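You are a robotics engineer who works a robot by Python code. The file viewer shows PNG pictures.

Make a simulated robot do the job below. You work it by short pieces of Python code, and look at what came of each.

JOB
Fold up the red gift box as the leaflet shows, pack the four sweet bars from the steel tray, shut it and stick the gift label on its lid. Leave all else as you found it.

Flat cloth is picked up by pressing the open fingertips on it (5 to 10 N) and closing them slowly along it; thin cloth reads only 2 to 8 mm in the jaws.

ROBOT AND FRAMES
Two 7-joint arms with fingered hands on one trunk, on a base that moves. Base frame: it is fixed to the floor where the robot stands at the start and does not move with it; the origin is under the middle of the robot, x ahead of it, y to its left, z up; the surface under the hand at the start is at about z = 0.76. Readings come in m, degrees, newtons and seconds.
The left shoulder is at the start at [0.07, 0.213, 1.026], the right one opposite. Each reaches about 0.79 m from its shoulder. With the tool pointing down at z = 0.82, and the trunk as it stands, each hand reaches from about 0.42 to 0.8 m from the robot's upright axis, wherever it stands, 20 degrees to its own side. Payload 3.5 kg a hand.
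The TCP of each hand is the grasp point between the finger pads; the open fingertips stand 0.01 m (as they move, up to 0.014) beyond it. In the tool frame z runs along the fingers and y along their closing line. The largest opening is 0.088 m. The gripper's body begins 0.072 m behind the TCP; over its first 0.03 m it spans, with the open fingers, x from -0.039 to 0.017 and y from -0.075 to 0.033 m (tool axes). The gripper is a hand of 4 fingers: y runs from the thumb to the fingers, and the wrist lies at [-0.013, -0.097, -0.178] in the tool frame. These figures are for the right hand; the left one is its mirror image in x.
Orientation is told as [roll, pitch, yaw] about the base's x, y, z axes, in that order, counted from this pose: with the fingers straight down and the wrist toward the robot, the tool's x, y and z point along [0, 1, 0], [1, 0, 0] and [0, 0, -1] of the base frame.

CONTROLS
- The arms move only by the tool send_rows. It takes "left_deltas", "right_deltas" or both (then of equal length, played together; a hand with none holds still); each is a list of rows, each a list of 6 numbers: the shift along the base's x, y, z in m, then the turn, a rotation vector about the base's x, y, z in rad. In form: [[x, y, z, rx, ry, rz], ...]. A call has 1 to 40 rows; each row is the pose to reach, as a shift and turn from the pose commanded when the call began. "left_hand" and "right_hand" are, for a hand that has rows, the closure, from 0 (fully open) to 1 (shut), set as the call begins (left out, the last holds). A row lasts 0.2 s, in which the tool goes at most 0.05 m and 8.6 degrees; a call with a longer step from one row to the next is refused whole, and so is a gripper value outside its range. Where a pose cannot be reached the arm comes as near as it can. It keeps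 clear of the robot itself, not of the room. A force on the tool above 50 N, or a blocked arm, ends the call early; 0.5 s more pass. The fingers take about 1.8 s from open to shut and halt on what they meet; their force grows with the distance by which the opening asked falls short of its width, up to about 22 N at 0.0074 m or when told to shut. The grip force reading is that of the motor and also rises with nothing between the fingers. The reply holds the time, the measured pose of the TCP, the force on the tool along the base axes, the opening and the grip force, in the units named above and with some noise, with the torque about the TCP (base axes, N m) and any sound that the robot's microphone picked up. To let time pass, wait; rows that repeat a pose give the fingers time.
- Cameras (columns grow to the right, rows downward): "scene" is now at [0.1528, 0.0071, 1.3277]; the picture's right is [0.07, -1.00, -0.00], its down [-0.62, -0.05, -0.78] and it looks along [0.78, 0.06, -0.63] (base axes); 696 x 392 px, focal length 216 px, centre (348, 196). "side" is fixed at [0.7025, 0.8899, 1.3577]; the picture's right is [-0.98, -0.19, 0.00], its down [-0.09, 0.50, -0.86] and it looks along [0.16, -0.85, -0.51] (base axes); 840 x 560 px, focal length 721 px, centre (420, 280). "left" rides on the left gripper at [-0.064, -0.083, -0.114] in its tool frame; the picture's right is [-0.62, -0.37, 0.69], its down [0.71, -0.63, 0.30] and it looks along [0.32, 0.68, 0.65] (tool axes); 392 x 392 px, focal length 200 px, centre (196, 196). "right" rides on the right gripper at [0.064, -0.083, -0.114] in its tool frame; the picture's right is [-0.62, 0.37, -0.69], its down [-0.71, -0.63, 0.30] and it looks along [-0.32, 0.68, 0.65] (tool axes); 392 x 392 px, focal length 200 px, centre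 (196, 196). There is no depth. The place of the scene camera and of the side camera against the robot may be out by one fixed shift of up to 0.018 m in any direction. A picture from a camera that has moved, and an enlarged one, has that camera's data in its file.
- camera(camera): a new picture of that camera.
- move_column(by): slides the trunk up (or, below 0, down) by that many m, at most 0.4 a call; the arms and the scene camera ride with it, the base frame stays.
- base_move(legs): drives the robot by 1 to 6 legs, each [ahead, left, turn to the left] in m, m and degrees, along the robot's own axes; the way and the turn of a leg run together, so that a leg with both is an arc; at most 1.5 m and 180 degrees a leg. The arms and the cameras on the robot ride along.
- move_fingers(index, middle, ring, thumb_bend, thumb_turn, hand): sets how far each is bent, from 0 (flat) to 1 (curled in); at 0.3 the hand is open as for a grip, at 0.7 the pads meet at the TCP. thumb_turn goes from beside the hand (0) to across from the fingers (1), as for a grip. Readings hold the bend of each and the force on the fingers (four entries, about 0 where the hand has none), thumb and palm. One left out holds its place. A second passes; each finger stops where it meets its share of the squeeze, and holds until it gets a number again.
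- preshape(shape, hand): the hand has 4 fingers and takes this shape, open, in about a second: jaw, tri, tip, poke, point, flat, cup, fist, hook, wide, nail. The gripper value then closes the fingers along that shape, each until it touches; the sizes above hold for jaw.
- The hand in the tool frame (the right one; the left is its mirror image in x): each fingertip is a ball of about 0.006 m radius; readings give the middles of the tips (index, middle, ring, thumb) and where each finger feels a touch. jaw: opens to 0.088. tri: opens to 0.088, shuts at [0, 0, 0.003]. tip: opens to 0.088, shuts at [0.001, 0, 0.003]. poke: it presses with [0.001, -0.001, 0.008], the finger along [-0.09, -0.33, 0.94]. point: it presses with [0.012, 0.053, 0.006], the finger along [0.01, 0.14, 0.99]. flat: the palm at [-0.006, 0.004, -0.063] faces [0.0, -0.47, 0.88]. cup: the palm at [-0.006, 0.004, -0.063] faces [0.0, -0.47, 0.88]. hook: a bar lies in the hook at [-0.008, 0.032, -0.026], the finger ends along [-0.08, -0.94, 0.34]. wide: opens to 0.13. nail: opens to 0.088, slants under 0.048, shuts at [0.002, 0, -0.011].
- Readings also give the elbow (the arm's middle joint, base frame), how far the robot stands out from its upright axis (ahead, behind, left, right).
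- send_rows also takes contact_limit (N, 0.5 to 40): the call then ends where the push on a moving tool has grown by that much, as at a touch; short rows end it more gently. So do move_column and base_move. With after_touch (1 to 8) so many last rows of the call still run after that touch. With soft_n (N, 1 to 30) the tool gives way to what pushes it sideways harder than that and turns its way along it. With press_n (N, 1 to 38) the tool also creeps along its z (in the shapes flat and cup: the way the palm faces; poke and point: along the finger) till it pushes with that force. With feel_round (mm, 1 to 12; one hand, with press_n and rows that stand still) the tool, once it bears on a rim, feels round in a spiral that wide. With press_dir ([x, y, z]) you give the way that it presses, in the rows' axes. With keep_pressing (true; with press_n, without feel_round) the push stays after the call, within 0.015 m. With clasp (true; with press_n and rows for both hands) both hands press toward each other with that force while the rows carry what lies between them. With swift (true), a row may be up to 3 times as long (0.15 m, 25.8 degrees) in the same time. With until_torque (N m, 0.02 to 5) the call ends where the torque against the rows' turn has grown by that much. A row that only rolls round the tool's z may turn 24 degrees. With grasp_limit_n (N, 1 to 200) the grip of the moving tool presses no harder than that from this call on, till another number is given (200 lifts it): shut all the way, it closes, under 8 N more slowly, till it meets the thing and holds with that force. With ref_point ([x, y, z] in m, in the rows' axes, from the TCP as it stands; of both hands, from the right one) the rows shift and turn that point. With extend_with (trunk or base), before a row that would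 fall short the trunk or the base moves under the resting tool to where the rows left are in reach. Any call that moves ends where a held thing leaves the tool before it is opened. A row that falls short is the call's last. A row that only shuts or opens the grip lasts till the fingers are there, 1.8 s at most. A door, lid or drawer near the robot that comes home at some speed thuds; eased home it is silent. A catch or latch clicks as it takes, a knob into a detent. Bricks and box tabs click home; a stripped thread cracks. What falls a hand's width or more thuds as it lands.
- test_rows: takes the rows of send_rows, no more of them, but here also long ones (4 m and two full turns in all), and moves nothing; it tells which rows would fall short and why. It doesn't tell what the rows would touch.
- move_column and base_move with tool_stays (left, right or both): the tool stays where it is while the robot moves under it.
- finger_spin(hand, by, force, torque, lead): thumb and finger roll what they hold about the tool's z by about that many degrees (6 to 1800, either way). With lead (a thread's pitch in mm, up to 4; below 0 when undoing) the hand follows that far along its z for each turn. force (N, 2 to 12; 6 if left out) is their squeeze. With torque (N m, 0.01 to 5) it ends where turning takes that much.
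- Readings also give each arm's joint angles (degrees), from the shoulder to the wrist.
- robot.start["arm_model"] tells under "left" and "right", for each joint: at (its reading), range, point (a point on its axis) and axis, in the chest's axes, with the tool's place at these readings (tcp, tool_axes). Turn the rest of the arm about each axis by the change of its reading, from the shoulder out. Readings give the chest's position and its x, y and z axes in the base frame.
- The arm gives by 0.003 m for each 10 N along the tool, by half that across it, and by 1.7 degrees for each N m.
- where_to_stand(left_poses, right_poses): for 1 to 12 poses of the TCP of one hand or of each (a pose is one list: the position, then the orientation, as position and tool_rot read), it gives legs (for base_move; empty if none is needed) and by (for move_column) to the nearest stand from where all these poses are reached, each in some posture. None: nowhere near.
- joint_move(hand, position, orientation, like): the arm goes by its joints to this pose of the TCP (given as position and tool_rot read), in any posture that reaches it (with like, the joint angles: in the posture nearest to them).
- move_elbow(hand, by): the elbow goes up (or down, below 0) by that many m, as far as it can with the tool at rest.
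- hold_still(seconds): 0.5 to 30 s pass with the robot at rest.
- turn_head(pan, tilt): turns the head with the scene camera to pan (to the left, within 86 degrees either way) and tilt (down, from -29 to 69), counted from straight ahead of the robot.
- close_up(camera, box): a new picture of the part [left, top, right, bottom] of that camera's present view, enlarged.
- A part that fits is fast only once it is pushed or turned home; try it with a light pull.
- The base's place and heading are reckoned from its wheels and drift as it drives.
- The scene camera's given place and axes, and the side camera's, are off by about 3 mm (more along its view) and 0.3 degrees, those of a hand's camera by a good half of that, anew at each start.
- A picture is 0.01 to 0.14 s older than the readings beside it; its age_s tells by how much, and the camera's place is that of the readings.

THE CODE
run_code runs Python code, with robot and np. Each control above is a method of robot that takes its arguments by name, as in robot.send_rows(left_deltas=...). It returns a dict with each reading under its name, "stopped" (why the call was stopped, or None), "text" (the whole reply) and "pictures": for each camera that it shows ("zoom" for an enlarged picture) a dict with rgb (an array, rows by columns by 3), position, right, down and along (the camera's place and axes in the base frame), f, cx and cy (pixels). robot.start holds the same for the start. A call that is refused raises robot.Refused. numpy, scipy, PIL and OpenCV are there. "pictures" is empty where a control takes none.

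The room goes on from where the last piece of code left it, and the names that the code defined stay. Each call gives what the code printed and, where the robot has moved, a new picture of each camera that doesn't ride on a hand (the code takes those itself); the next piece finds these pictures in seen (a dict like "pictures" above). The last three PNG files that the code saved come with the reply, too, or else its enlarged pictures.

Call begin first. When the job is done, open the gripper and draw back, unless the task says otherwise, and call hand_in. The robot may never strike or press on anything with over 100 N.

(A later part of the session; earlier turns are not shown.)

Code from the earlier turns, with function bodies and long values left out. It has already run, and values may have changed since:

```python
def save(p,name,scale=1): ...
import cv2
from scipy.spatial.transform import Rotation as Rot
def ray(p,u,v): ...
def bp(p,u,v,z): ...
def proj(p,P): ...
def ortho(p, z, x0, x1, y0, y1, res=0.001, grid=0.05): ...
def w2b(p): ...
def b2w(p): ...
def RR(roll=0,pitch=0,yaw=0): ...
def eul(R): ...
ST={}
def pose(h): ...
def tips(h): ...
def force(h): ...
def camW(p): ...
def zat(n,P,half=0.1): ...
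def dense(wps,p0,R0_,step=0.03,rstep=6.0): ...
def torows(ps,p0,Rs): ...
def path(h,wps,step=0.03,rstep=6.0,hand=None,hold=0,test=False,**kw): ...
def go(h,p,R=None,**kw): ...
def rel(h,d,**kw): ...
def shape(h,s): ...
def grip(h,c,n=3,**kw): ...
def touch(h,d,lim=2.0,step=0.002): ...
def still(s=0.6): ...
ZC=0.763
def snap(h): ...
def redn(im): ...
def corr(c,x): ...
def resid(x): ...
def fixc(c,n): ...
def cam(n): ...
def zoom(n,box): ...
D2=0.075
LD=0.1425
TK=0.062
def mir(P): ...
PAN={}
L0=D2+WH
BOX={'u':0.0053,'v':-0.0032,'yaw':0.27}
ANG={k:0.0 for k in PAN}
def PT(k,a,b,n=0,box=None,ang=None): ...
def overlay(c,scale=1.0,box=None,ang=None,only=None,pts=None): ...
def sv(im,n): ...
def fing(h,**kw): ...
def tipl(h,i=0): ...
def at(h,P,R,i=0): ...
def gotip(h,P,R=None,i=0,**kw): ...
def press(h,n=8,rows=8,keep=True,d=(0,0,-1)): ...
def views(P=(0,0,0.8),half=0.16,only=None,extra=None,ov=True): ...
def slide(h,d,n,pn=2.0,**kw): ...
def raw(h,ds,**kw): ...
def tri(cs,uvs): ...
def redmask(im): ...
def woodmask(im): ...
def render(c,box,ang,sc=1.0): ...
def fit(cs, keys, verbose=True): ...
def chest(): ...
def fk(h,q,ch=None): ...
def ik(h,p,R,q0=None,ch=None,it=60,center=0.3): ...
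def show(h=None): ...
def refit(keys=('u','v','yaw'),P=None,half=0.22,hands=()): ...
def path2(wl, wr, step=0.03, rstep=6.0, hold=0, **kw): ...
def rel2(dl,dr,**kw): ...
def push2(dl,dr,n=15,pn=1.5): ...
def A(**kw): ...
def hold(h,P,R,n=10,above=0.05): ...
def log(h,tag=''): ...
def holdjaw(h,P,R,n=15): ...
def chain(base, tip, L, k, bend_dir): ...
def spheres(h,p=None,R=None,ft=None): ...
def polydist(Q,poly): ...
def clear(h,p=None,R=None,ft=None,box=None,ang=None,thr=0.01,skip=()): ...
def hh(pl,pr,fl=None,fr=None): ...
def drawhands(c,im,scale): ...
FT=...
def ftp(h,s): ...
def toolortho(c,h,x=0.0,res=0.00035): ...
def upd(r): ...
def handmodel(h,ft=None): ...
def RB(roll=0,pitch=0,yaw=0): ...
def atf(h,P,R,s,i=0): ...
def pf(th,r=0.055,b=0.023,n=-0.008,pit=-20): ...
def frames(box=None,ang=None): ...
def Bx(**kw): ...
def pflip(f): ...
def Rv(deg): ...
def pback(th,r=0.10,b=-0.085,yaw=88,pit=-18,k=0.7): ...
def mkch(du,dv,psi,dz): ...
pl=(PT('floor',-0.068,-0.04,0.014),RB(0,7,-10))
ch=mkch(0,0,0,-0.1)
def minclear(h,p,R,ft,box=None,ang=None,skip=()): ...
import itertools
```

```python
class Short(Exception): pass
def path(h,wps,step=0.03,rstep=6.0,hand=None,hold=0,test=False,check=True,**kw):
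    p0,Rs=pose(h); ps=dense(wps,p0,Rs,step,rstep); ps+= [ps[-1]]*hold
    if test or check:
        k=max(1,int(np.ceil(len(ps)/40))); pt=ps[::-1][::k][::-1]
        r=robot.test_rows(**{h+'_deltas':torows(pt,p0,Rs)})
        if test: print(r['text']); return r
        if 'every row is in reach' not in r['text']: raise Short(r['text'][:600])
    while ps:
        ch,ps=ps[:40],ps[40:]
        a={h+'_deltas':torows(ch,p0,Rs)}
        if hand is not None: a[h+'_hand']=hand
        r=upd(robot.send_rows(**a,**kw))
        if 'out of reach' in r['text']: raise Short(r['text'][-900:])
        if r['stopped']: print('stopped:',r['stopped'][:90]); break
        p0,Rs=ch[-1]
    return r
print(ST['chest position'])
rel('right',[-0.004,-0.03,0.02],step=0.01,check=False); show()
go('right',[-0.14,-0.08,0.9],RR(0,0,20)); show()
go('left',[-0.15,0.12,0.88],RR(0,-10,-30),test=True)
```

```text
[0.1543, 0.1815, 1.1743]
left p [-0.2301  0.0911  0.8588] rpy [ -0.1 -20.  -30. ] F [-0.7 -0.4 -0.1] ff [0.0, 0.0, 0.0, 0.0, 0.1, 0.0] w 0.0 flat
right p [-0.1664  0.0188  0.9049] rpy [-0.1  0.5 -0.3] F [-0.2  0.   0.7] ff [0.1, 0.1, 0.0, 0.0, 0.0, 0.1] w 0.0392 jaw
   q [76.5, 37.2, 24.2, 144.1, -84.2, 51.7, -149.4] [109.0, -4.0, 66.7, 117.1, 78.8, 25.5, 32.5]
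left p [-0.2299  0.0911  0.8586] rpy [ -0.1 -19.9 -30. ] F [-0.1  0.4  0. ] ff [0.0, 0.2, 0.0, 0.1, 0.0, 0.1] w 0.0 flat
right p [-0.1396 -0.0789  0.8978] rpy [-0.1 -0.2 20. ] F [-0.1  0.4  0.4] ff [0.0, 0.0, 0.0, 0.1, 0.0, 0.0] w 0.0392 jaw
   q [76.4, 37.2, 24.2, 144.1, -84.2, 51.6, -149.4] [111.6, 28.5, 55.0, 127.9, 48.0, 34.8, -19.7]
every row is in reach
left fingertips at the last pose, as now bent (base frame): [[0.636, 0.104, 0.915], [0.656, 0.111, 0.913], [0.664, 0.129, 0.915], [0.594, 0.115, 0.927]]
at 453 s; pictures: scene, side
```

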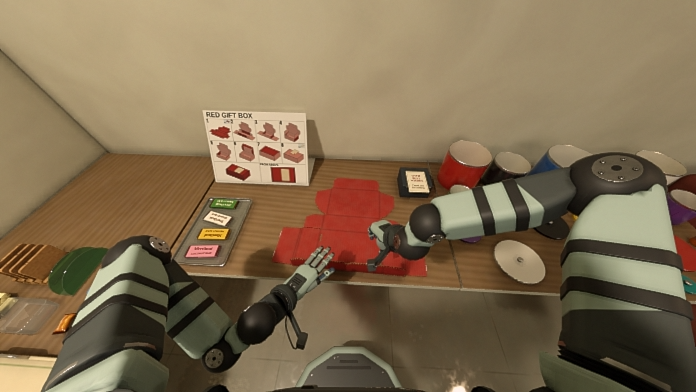

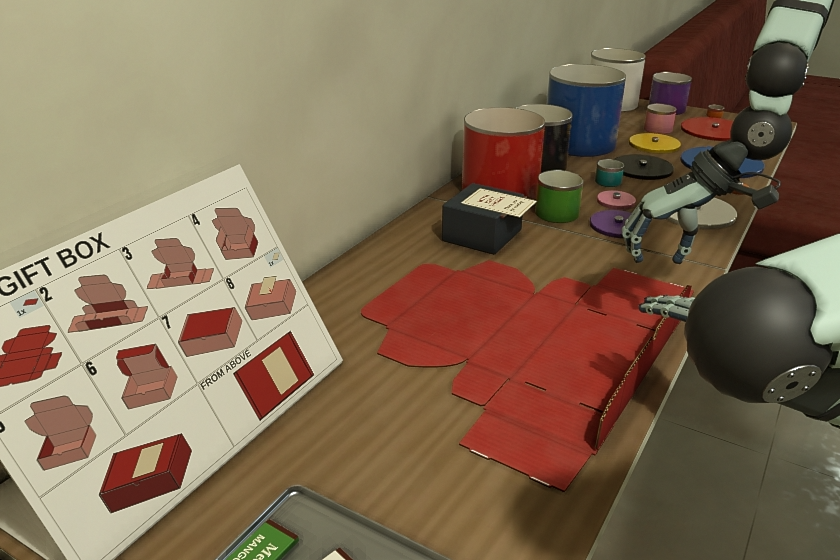

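```python
go('left',[-0.15,0.13,0.88],RR(0,-10,-30)); go('left',[-0.05,0.26,0.92],RR(0,-5,-50)); show()
r=upd(robot.move_column(by=-0.08,tool_stays='both')); show(); print(ST['chest position'])
for b,yaw in[(0.04,5),(0.04,15),(0.025,15),(-0.03,10)]:
    for z in(0.815,0.775,0.915):
        P=PT('F',-D2-0.05,b); q,e1,e2,m=ik('right',[P[0],P[1],z],RR(0,5,yaw)); print(b,yaw,z,q.round(),round(e1,3),round(m))
```

```text
left p [-0.0489  0.2624  0.92  ] rpy [  0.1  -4.6 -49.8] F [0.2 0.8 0.5] ff [0.1, 0.0, 0.0, 0.0, 0.0, 0.1] w 0.0 flat
right p [-0.1397 -0.0788  0.8979] rpy [-0.1 -0.1 20. ] F [-0.3 -0.5 -0.3] ff [0.0, 0.0, 0.0, 0.1, 0.1, 0.1] w 0.0392 jaw
   q [129.9, 28.1, -8.2, 98.1, -30.9, -14.6, -66.8] [111.3, 28.4, 55.0, 127.8, 48.0, 35.1, -19.7]
left p [-0.0484  0.2624  0.9221] rpy [  0.1  -4.7 -49.8] F [ 0.   0.3 -0.3] ff [0.0, 0.0, 0.0, 0.1, 0.0, 0.0] w 0.0 flat
right p [-0.1398 -0.0789  0.8982] rpy [-0.1 -0.2 20. ] F [-0.6  0.5  0.1] ff [0.0, 0.0, 0.0, 0.0, 0.1, 0.0] w 0.0394 jaw
   q [143.2, 26.3, -10.3, 100.6, -28.7, -22.7, -61.3] [123.8, 30.8, 61.8, 131.4, 55.8, 21.1, -13.3]
[0.1549, 0.18, 1.0953]
0.04 5 0.815 [115.  -8.  59. 110.  62.  18.  22.] 0.0 15
0.04 5 0.775 [107.  -9.  58. 107.  63.  24.  20.] 0.0 14
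0.04 5 0.915 [132.  -4.  65. 114.  60.   2.  21.] 0.0 19
0.04 15 0.815 [113.  -3.  60. 112.  58.  21.   8.] 0.0 20
0.04 15 0.775 [105.  -3.  59. 109.  58.  27.   5.] 0.0 20
0.04 15 0.915 [130.   1.  66. 116.  57.   5.  10.] 0.0 24
0.025 15 0.815 [114.  -1.  59. 115.  57.  22.   8.] 0.0 22
0.025 15 0.775 [106.  -1.  58. 112.  57.  28.   5.] 0.0 22
0.025 15 0.915 [130.   3.  65. 119.  57.   6.   9.] 0.0 25
-0.03 10 0.815 [117.   5.  54. 124.  55.  25.  14.] 0.0 20
-0.03 10 0.775 [110.   4.  52. 120.  55.  31.  11.] 0.0 24
-0.03 10 0.915 [133.  10.  62. 127.  57.   8.  13.] 0.0 17
at 458 s; pictures: scene, side
```

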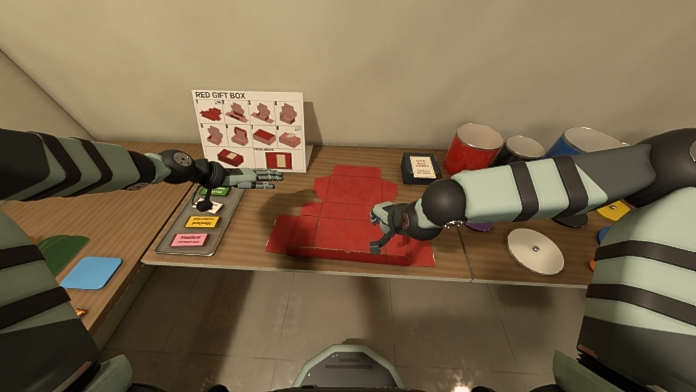

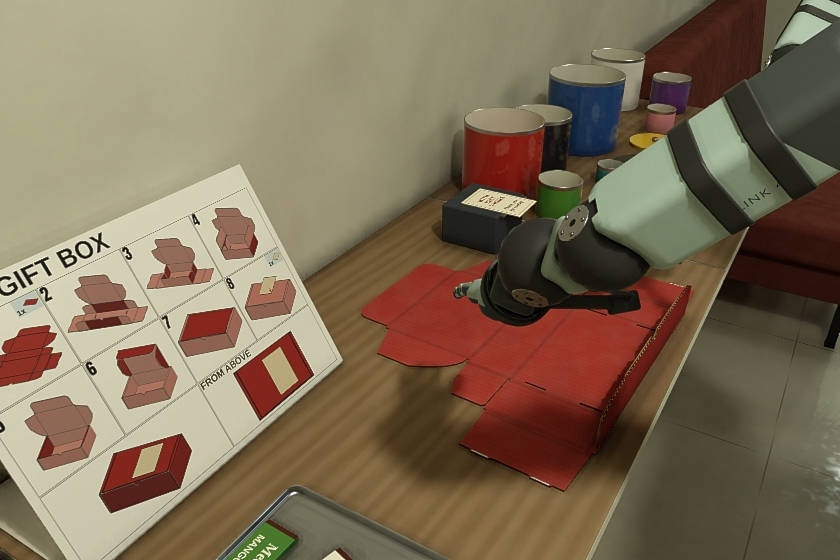

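```python
Rg=RB(0,-3,3)
P=PT('F',-D2-0.051,-0.024,-0.001)
path('right',[(P+[0,0,0.05],Rg)]); path('right',[(P,Rg)],step=0.01,hold=1); show('right')
grip('right',1.0,8,grasp_limit_n=12); show('right'); print(ST['right_fingertips'],ST['right_grasp_force'])
p0,R0_=pose('right')
path('right',[(p0+[0.004,0,0.02],RR(0,0,0)),(p0+[0.022,0,0.09],RR(0,9,2))],step=0.01,rstep=2,hold=2); show('right')
views((0.0,0.0,0.8),0.22,ov=False,extra=['left','right'])
```

```text
right p [-0.1682 -0.0165  0.8139] rpy [ 0.2 -2.8 -2. ] F [ 0.3 -0.   0.1] ff [0.0, 0.1, 0.0, 0.0, 0.0, 0.0] w 0.0394 jaw
   q [143.2, 26.3, -10.4, 100.6, -28.7, -22.7, -61.3] [118.6, -8.8, 53.3, 124.9, 67.5, 28.0, 43.6]
right p [-0.1682 -0.0165  0.814 ] rpy [ 0.  -2.9 -2. ] F [-1.2 -1.1 -0.1] ff [6.8, 3.4, 1.4, 0.0, 11.5, 0.1] w 0.0 jaw
   right_touch: [[0.0058, 0.0003, 0.0034], [-0.0104, -0.0003, 0.0034], [-0.0225, -0.0008, 0.0003], [0.0001, -0.003, 0.0018]]
   q [143.2, 26.3, -10.4, 100.6, -28.7, -22.7, -61.4] [118.6, -8.8, 53.3, 124.9, 67.5, 28.1, 43.5]
[[0.006, 0.0036, 0.0031], [-0.0094, 0.0037, 0.0034], [-0.0229, 0.0032, -0.0004], [0.0007, -0.0055, 0.0018]] 12.5
right p [-0.1455 -0.0138  0.9064] rpy [0.  9.  1.8] F [ 0.8  0.7 -1.2] ff [7.0, 2.8, 0.8, 0.1, 10.6, 0.1] w 0.0 jaw
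   right_touch: [[0.0042, 0.0006, 0.0036], [-0.0091, -0.0012, 0.0022], [-0.0215, -0.0022, -0.0009], [0.0, -0.0031, 0.0013]]
   q [143.2, 26.3, -10.4, 100.5, -28.7, -22.7, -61.4] [129.5, 7.5, 62.4, 117.9, 61.0, 2.0, 15.7]
at 467 s; pictures: scene, side, a.png, b.png, c.png
```

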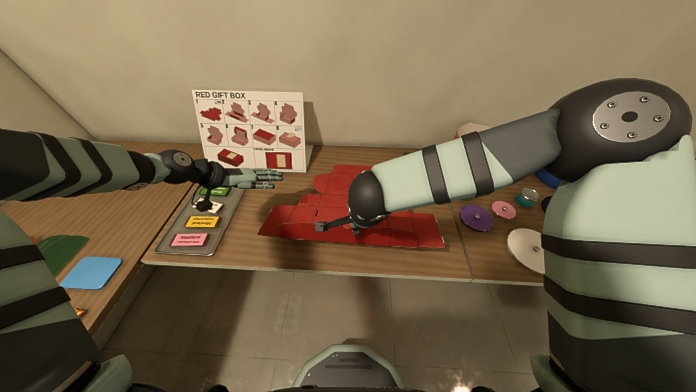

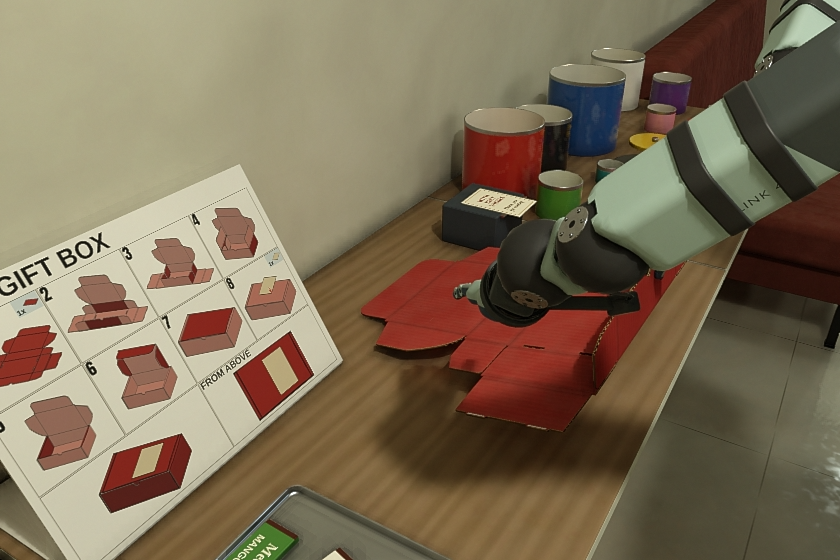

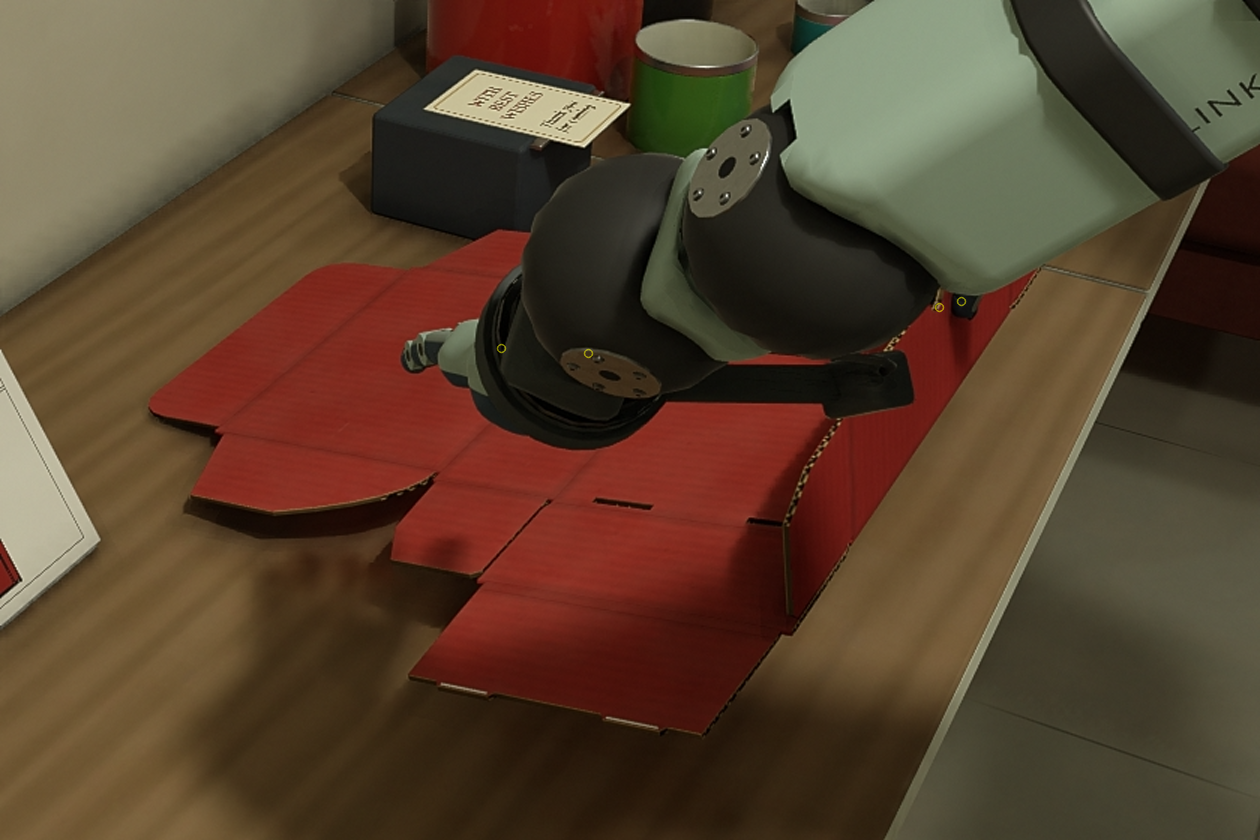

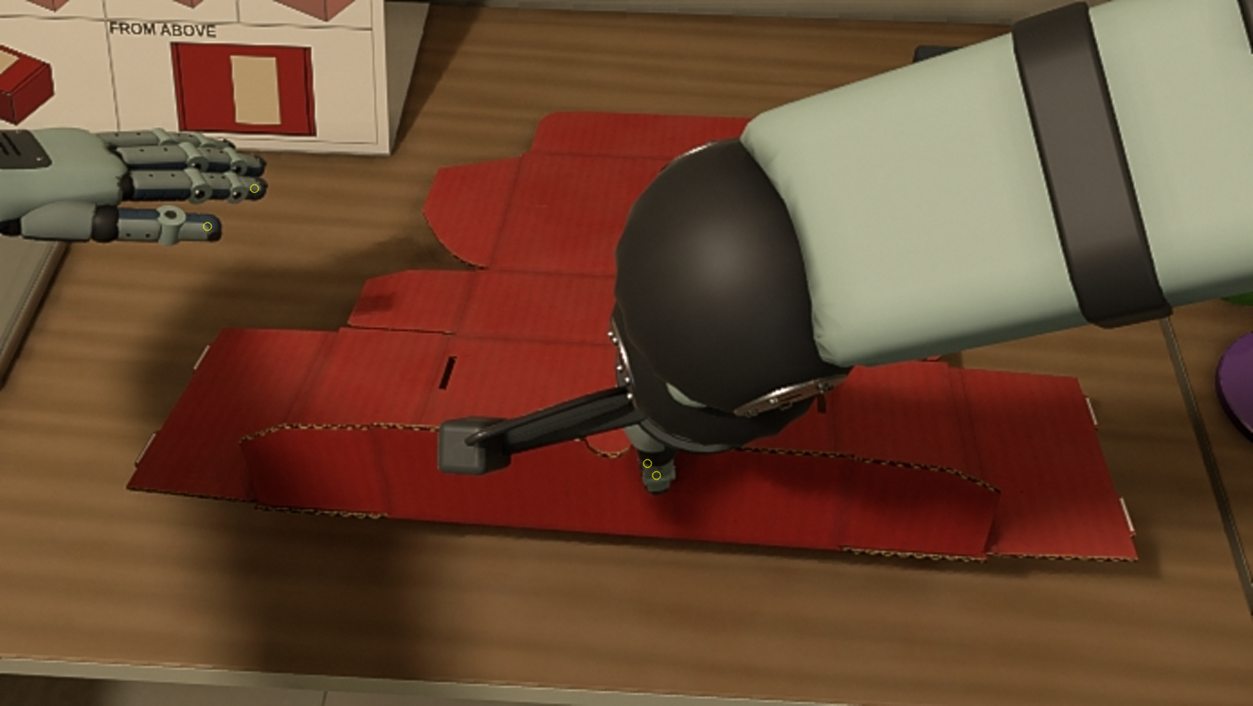

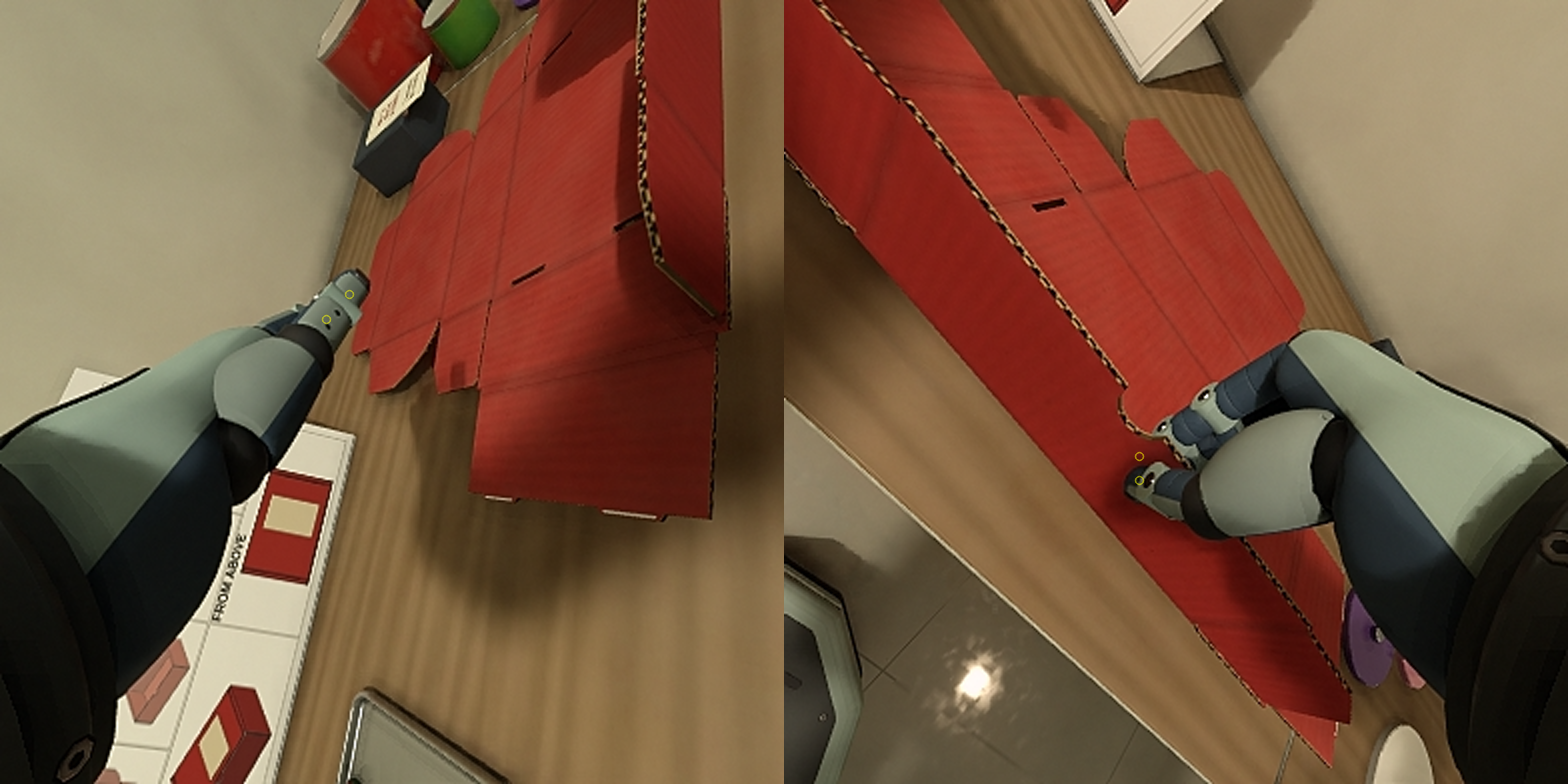

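```python
BOX.update(dz=0.0,pitch=0.0,roll=0.0)
def frames(box=None,ang=None):
    box=box or BOX; ang=ang or ANG; T={}
    T['floor']=(Rot.from_euler('xyz',[box['roll'],box['pitch'],box['yaw']],degrees=True).as_matrix(),np.array([box['u'],box['v'],ZC+box['dz']]))
    for k,(par,hp,od,poly) in PAN.items():
        if par is None: continue
        t=np.radians(ang[k]); c,s=np.cos(t),np.sin(t); o=np.array([od[0],od[1],0.]); n=np.array([0,0,1.])
        Rk=np.eye(3)+(c-1)*(np.outer(o,o)+np.outer(n,n))+s*(np.outer(n,o)-np.outer(o,n)); h=np.array([hp[0],hp[1],0])
        Rp,tp=T[par]; T[k]=(Rp@Rk,tp+Rp@(h-Rk@h))
    return T
import inspect
def fit(cs,keys,verbose=True,w=1.0):
    from scipy.optimize import minimize
    cs2=[]
    for c in cs:
        q=dict(c); s=0.5 if c['rgb'].shape[1]>500 else 1.0
        q['rgb']=cv2.resize(c['rgb'],None,fx=s,fy=s,interpolation=cv2.INTER_AREA); q['f']=c['f']*s; q['cx']=(c['cx']+.5)*s-.5; q['cy']=(c['cy']+.5)*s-.5
        q['r']=redmask(q['rgb']); q['w']=woodmask(q['rgb']); cs2.append(q)
    sc=w*np.array([{'u':.004,'v':.004,'dz':.004,'yaw':1.5,'pitch':1.5,'roll':1.5}.get(k,6.0) for k in keys]); x0=np.array([BOX[k] if k in BOX else ANG[k] for k in keys])
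    def mk(x):
        b=dict(BOX); a=dict(ANG)
        for k,v in zip(keys,x0+x*sc): (b if k in b else a)[k]=float(v)
        return b,a
    def cost(x):
        b,a=mk(x); t=0
        for q in cs2:
            m=render(q,b,a); t+=(q['r']*(1-m)).sum()+(q['w']*m).sum()
        return t+3*(x**2).sum()
    n=len(keys); x=np.zeros(n)
    for s in (1.0,0.5,0.25):
        r=minimize(cost,x,method='Nelder-Mead',options=dict(initial_simplex=np.vstack([x,x+np.eye(n)*s]),maxfev=50*n,xatol=0.02,fatol=1)); x=r.x
    b,a=mk(x); BOX.update(b); ANG.update(a)
    if verbose: print('fit',{k:round(BOX[k] if k in BOX else ANG[k],4 if k in('u','v','dz') else 1) for k in keys},round(r.fun))
p0,_=pose('right'); go('right',p0+[0.012,-0.005,0.035],RR(0,14,8),step=0.01,rstep=2)
BOX.update(u=-0.07,v=-0.003,yaw=-1,dz=0.095,pitch=19); ANG.update(B=2,lid=2)
cs=refit(['u','v','yaw','dz','pitch','roll','B','lid'],P=[0,0,0.83],half=0.26,hands=['left','right'])
views((0.0,0.0,0.82),0.22,extra=['left','right']); print(PT('lid',L0+0.02,0.1),PT('fL',L0+0.06,0.164),PT('eBL',L0-0.02,0.18),PT('T',L0+LD+TK,0))
```

```text
fit {'u': -0.0767, 'v': -0.0026, 'yaw': -5.2, 'dz': 0.1052, 'pitch': 19.6, 'roll': -3.3, 'B': 5.1, 'lid': -1.3} 17278
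[0.085  0.0835 0.8151] [0.1278 0.1439 0.8007] [0.0521 0.1665 0.8212] [ 0.2548 -0.0314  0.7703]
at 469 s; pictures: scene, side, a.png, b.png, c.png
```

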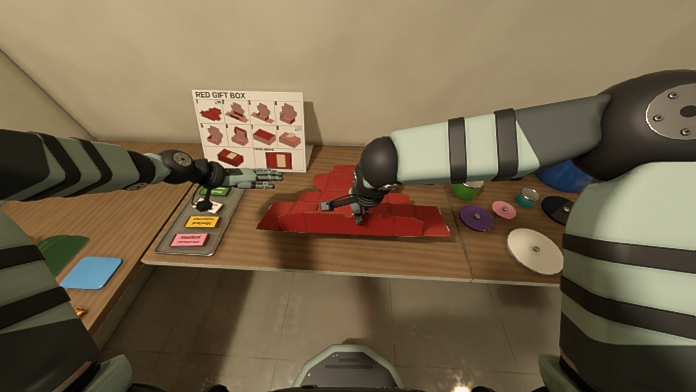

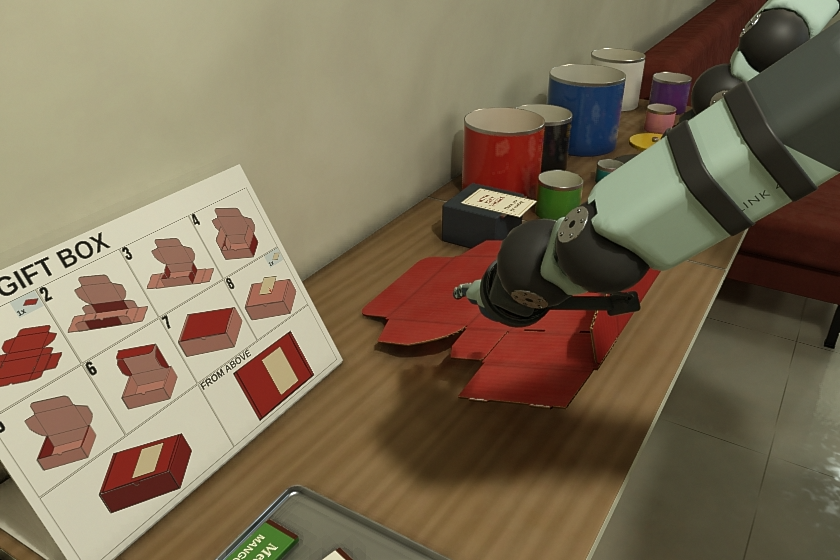

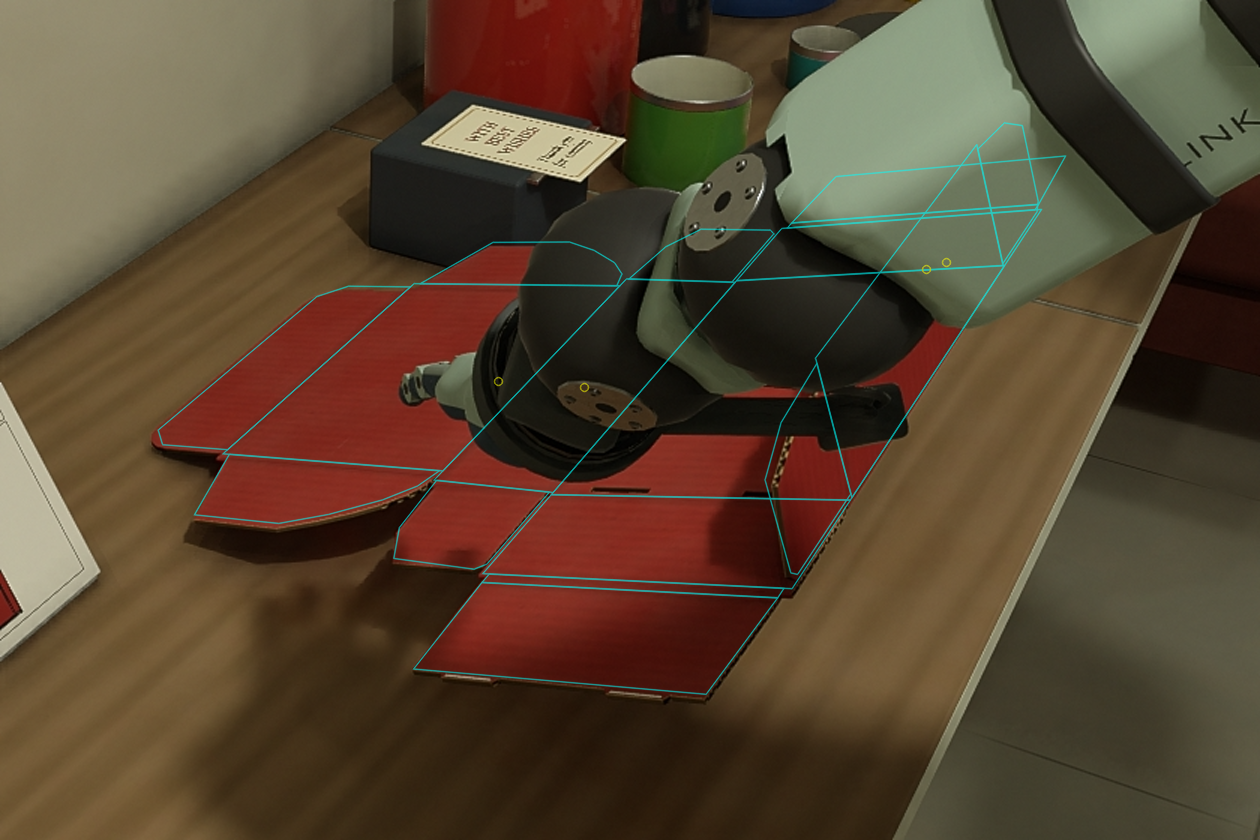

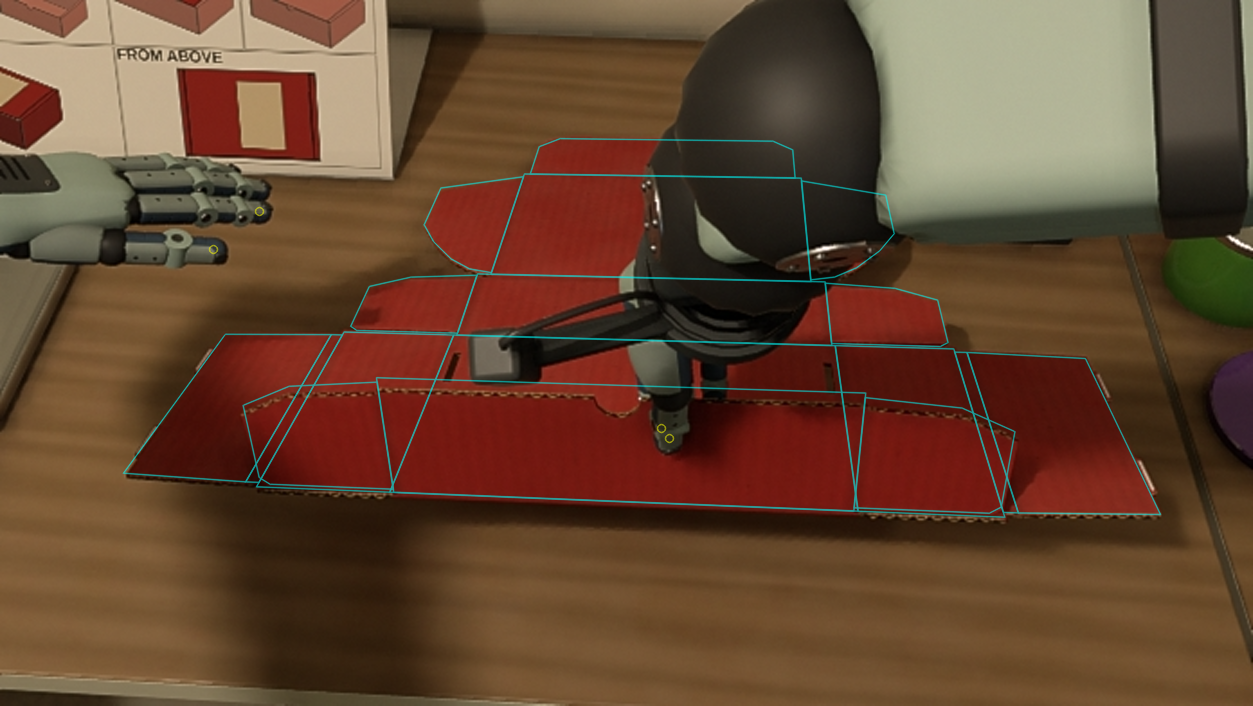

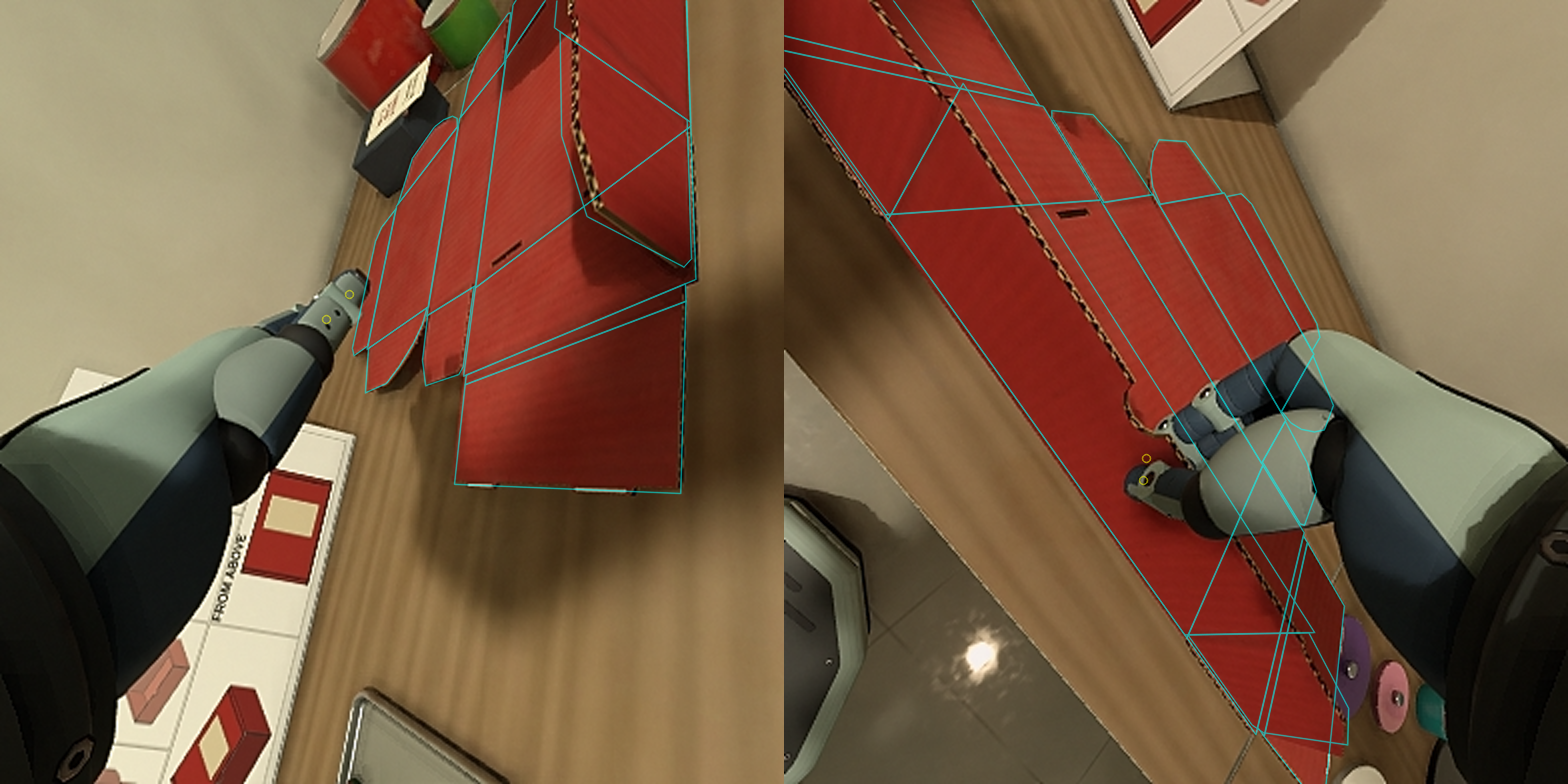

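```python
p0,_=pose('right'); go('right',p0+[-0.03,-0.03,0.0],RR(0,14,4),step=0.008,rstep=2)
BOX['u']-=0.03; BOX['v']-=0.02; BOX['yaw']+=3; ANG['F']=84
cs=refit(['u','v','yaw','dz','pitch','roll','B','lid','F'],P=[0,0,0.83],half=0.26,hands=['left','right'])
sv(overlay(cs[1],1.6),'a.png')
Q=PT('lid',L0+0.012,0.09); print(Q)
for yaw in(-65,-75,-85):
  for pit in(-12,-18):
    R=RR(0,pit,yaw); pl=at('left',[Q[0],Q[1],0.778],R)
    q,e1,e2,m=ik('left',*pl); print(yaw,pit,clear('left',*pl,thr=0.02),q.round(),round(e1,3),round(m))
```

```text
fit {'u': -0.1056, 'v': -0.0269, 'yaw': -2.2, 'dz': 0.1045, 'pitch': 19.6, 'roll': -0.2, 'B': 3.8, 'lid': -0.8, 'F': 86.2} 16495
[0.0447 0.0575 0.8203]
-65 -12 {'B': ('i1', 16), 'eBL': ('palm', -8), 'SL': ('palm', 19), 'PL': ('palm', 18), 'IL': ('wrist', -7), 'lid': ('m1', 7), 'fL': ('r1', -1), 'table': ('m3', 11)} [ 95.  20.  18.  63. -31. -23. -69.] 0.0 43
-65 -18 {'B': ('m1', 19), 'eBL': ('palm', 2), 'IL': ('wrist', -19), 'lid': ('m2', 10), 'fL': ('r1', 2), 'table': ('m3', 12)} [ 90.  22.  22.  59. -36. -23. -71.] 0.0 45
-75 -12 {'B': ('i1', 17), 'eBL': ('palm', -7), 'IL': ('cam', -7), 'lid': ('m1', 5), 'fL': ('r1', -5), 'table': ('m3', 11)} [ 87.  18.  25.  44. -34. -41. -71.] 0.0 41
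-75 -18 {'B': ('i1', 20), 'eBL': ('palm', 3), 'IL': ('cam', 7), 'lid': ('m2', 8), 'fL': ('r1', 0), 'table': ('m3', 12)} [ 80.  20.  35.  39. -34. -45. -75.] 0.0 37
-85 -12 {'B': ('i1', 18), 'eBL': ('palm', 3), 'IL': ('cam', -7), 'lid': ('m1', 3), 'fL': ('r1', -9), 'table': ('m3', 11)} [  75.   11.   51.   15.   -1.  -70. -104.] 0.0 13
-85 -18 {'eBL': ('palm', 8), 'IL': ('cam', 10), 'lid': ('m1', 6), 'fL': ('r1', -3), 'table': ('m3', 12)} [  69.    8.   59.    4.   -0.  -76. -109.] 0.007 2
at 470 s; pictures: scene, side, a.png
```

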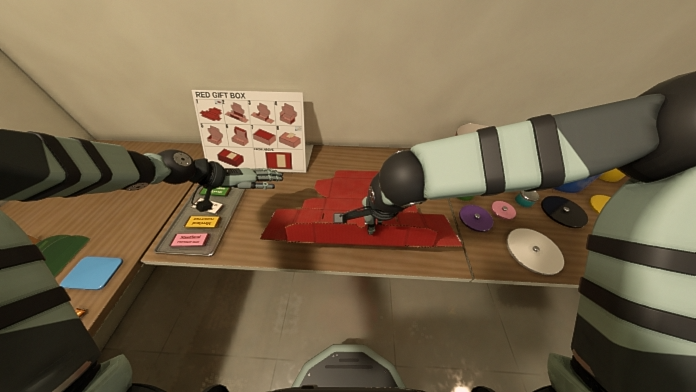

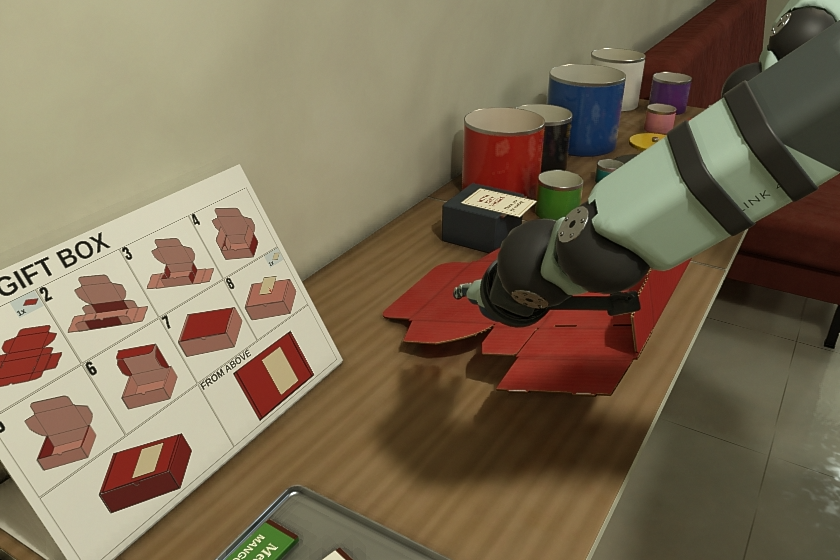

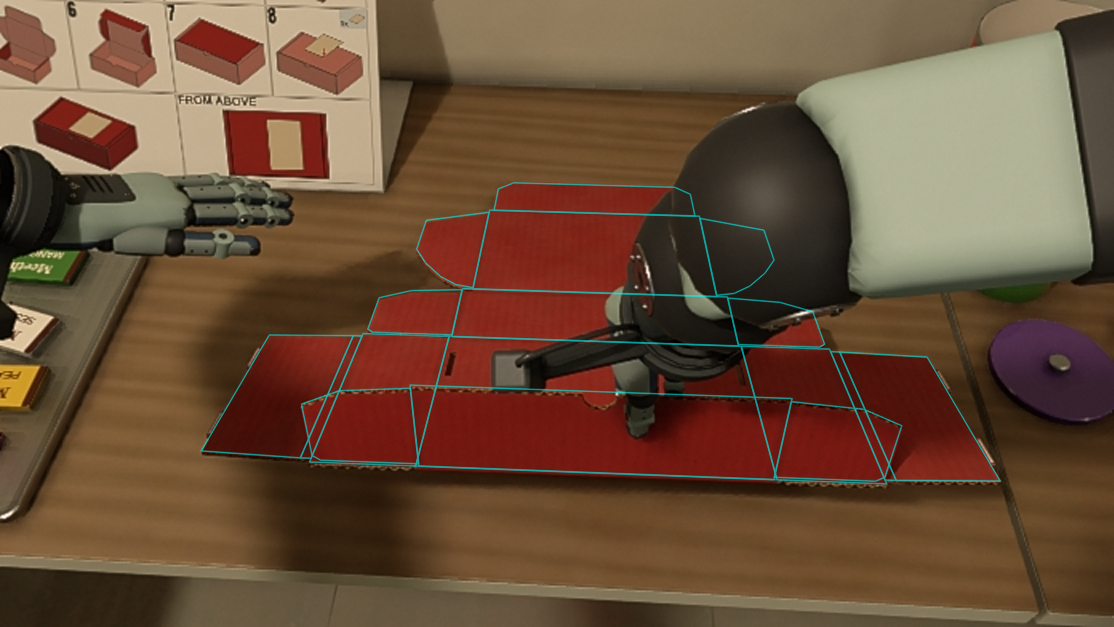

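```python
Q=PT('lid',L0+0.028,0.108); R=RR(0,-17,-78); pl=at('left',[Q[0],Q[1],0.777],R)
print(Q,clear('left',*pl,thr=0.02),ik('left',*pl))
w=[(pl[0]+[0.0,0.12,0.10],R),(pl[0]+[0,0.10,0.0],R),pl]
for p_,R_ in dense(w,*pose('left'),0.03,8): 
    c=clear('left',p_,R_,thr=0.008)
    if c: print(p_,c)
C,r,t=spheres('left',*w[1]); print(C.max(0),C.min(0))
path('left',w,test=True)
```

```text
[0.0607 0.0749 0.8157] {'eBL': ('palm', 19), 'IL': ('cam', 13), 'lid': ('m2', 13), 'fL': ('r1', -5), 'table': ('m3', 11)} (array([  72.5209,   15.0942,   57.4795,   18.0198,   -3.6501,  -65.1082, -102.4791]), np.float64(4.205336100044299e-16), np.float64(4.696273576056336e-15), np.float64(16.01982827685445))
[0.0553 0.1712 0.7334] {'fL': ('r1', -1)}
[0.0553 0.1462 0.7334] {'fL': ('r1', -5)}
[0.0967 0.3905 0.8752] [-0.0364  0.1698  0.776 ]
left hand would fall short: row 7, 8, 9, 10, 11, 12 (row 7: the arm is stretched; short by 0.007 m and 0.0 degrees; another posture of the arm reaches the last pose; with extend_with the robot looks for a place from which the rows are in reach)
left fingertips at the last pose, as now bent (base frame): [[0.779, 0.061, 0.777], [0.797, 0.05, 0.775], [0.816, 0.056, 0.776], [0.759, 0.101, 0.784]]
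at 470 s; pictures: scene, side
```

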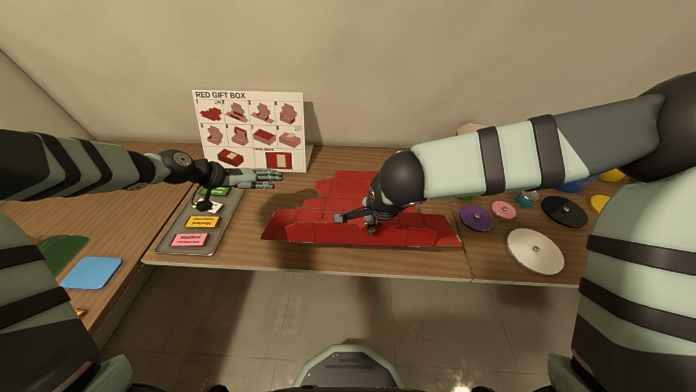

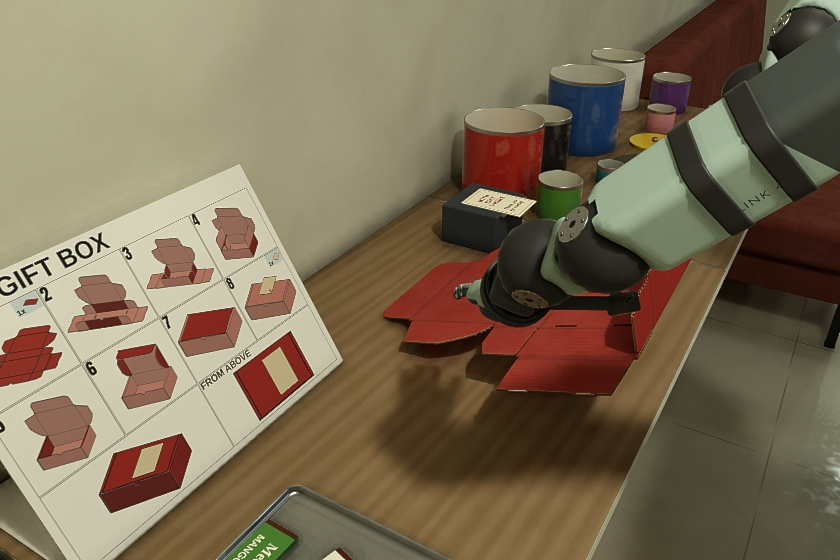

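```python
r=upd(robot.move_column(by=-0.06,tool_stays='both')); print(ST['chest position'],r['stopped'])
Q=PT('lid',L0+0.022,0.108); R=RR(0,-17,-75); pl=at('left',[Q[0],Q[1],0.7755],R)
print(Q,clear('left',*pl,thr=0.02),ik('left',*pl))
path('left',[(pl[0]+[-0.01,0.13,0.10],R),(pl[0]+[-0.005,0.10,0.0],R)],step=0.02); show('left')
path('left',[pl],step=0.012); show('left')
views((0.03,0.08,0.8),0.16,extra=['left','right'],ov=False)
```

```text
[0.1528, 0.181, 1.036] None
[0.0549 0.0751 0.8174] {'eBL': ('palm', 13), 'IL': ('cam', 14), 'lid': ('m2', 17), 'fL': ('r1', -1), 'table': ('m3', 9)} (array([ 89.122 ,  22.9238,  29.968 ,  43.8376, -36.1052, -46.6726, -70.1295]), np.float64(4.2144856046866837e-16), np.float64(1.070154949473731e-14), np.float64(41.83760662974891))
left p [0.0411 0.245  0.7336] rpy [  0.2 -17.4 -75.4] F [-0.7  0.2  0.4] ff [0.0, 0.0, 0.0, 0.0, 0.0, 0.0] w 0.0 flat
   right_touch: [[0.0044, 0.0009, 0.0031], [-0.0075, 0.0003, 0.0021], [-0.022, -0.0014, -0.0008], [0.0003, -0.002, 0.0011]]
   q [80.9, 30.8, 41.2, 29.2, -38.2, -64.5, -73.3] [141.4, 17.8, 67.2, 118.1, 64.0, -17.3, 5.4]
left p [0.0429 0.1462 0.7294] rpy [  0.  -17.  -74.8] F [-0.5  0.5  0.6] ff [0.0, 0.1, 0.1, 0.0, 0.1, 0.0] w 0.0 flat
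   right_touch: [[0.0042, 0.0015, 0.0032], [-0.0079, -0.0004, 0.0026], [-0.0219, -0.002, -0.0003], [-0.0003, -0.0014, 0.002]]
   q [90.5, 22.7, 25.5, 46.0, -40.0, -43.5, -67.6] [141.4, 17.8, 67.2, 118.1, 64.0, -17.3, 5.4]
at 478 s; pictures: scene, side, a.png, b.png, c.png
```

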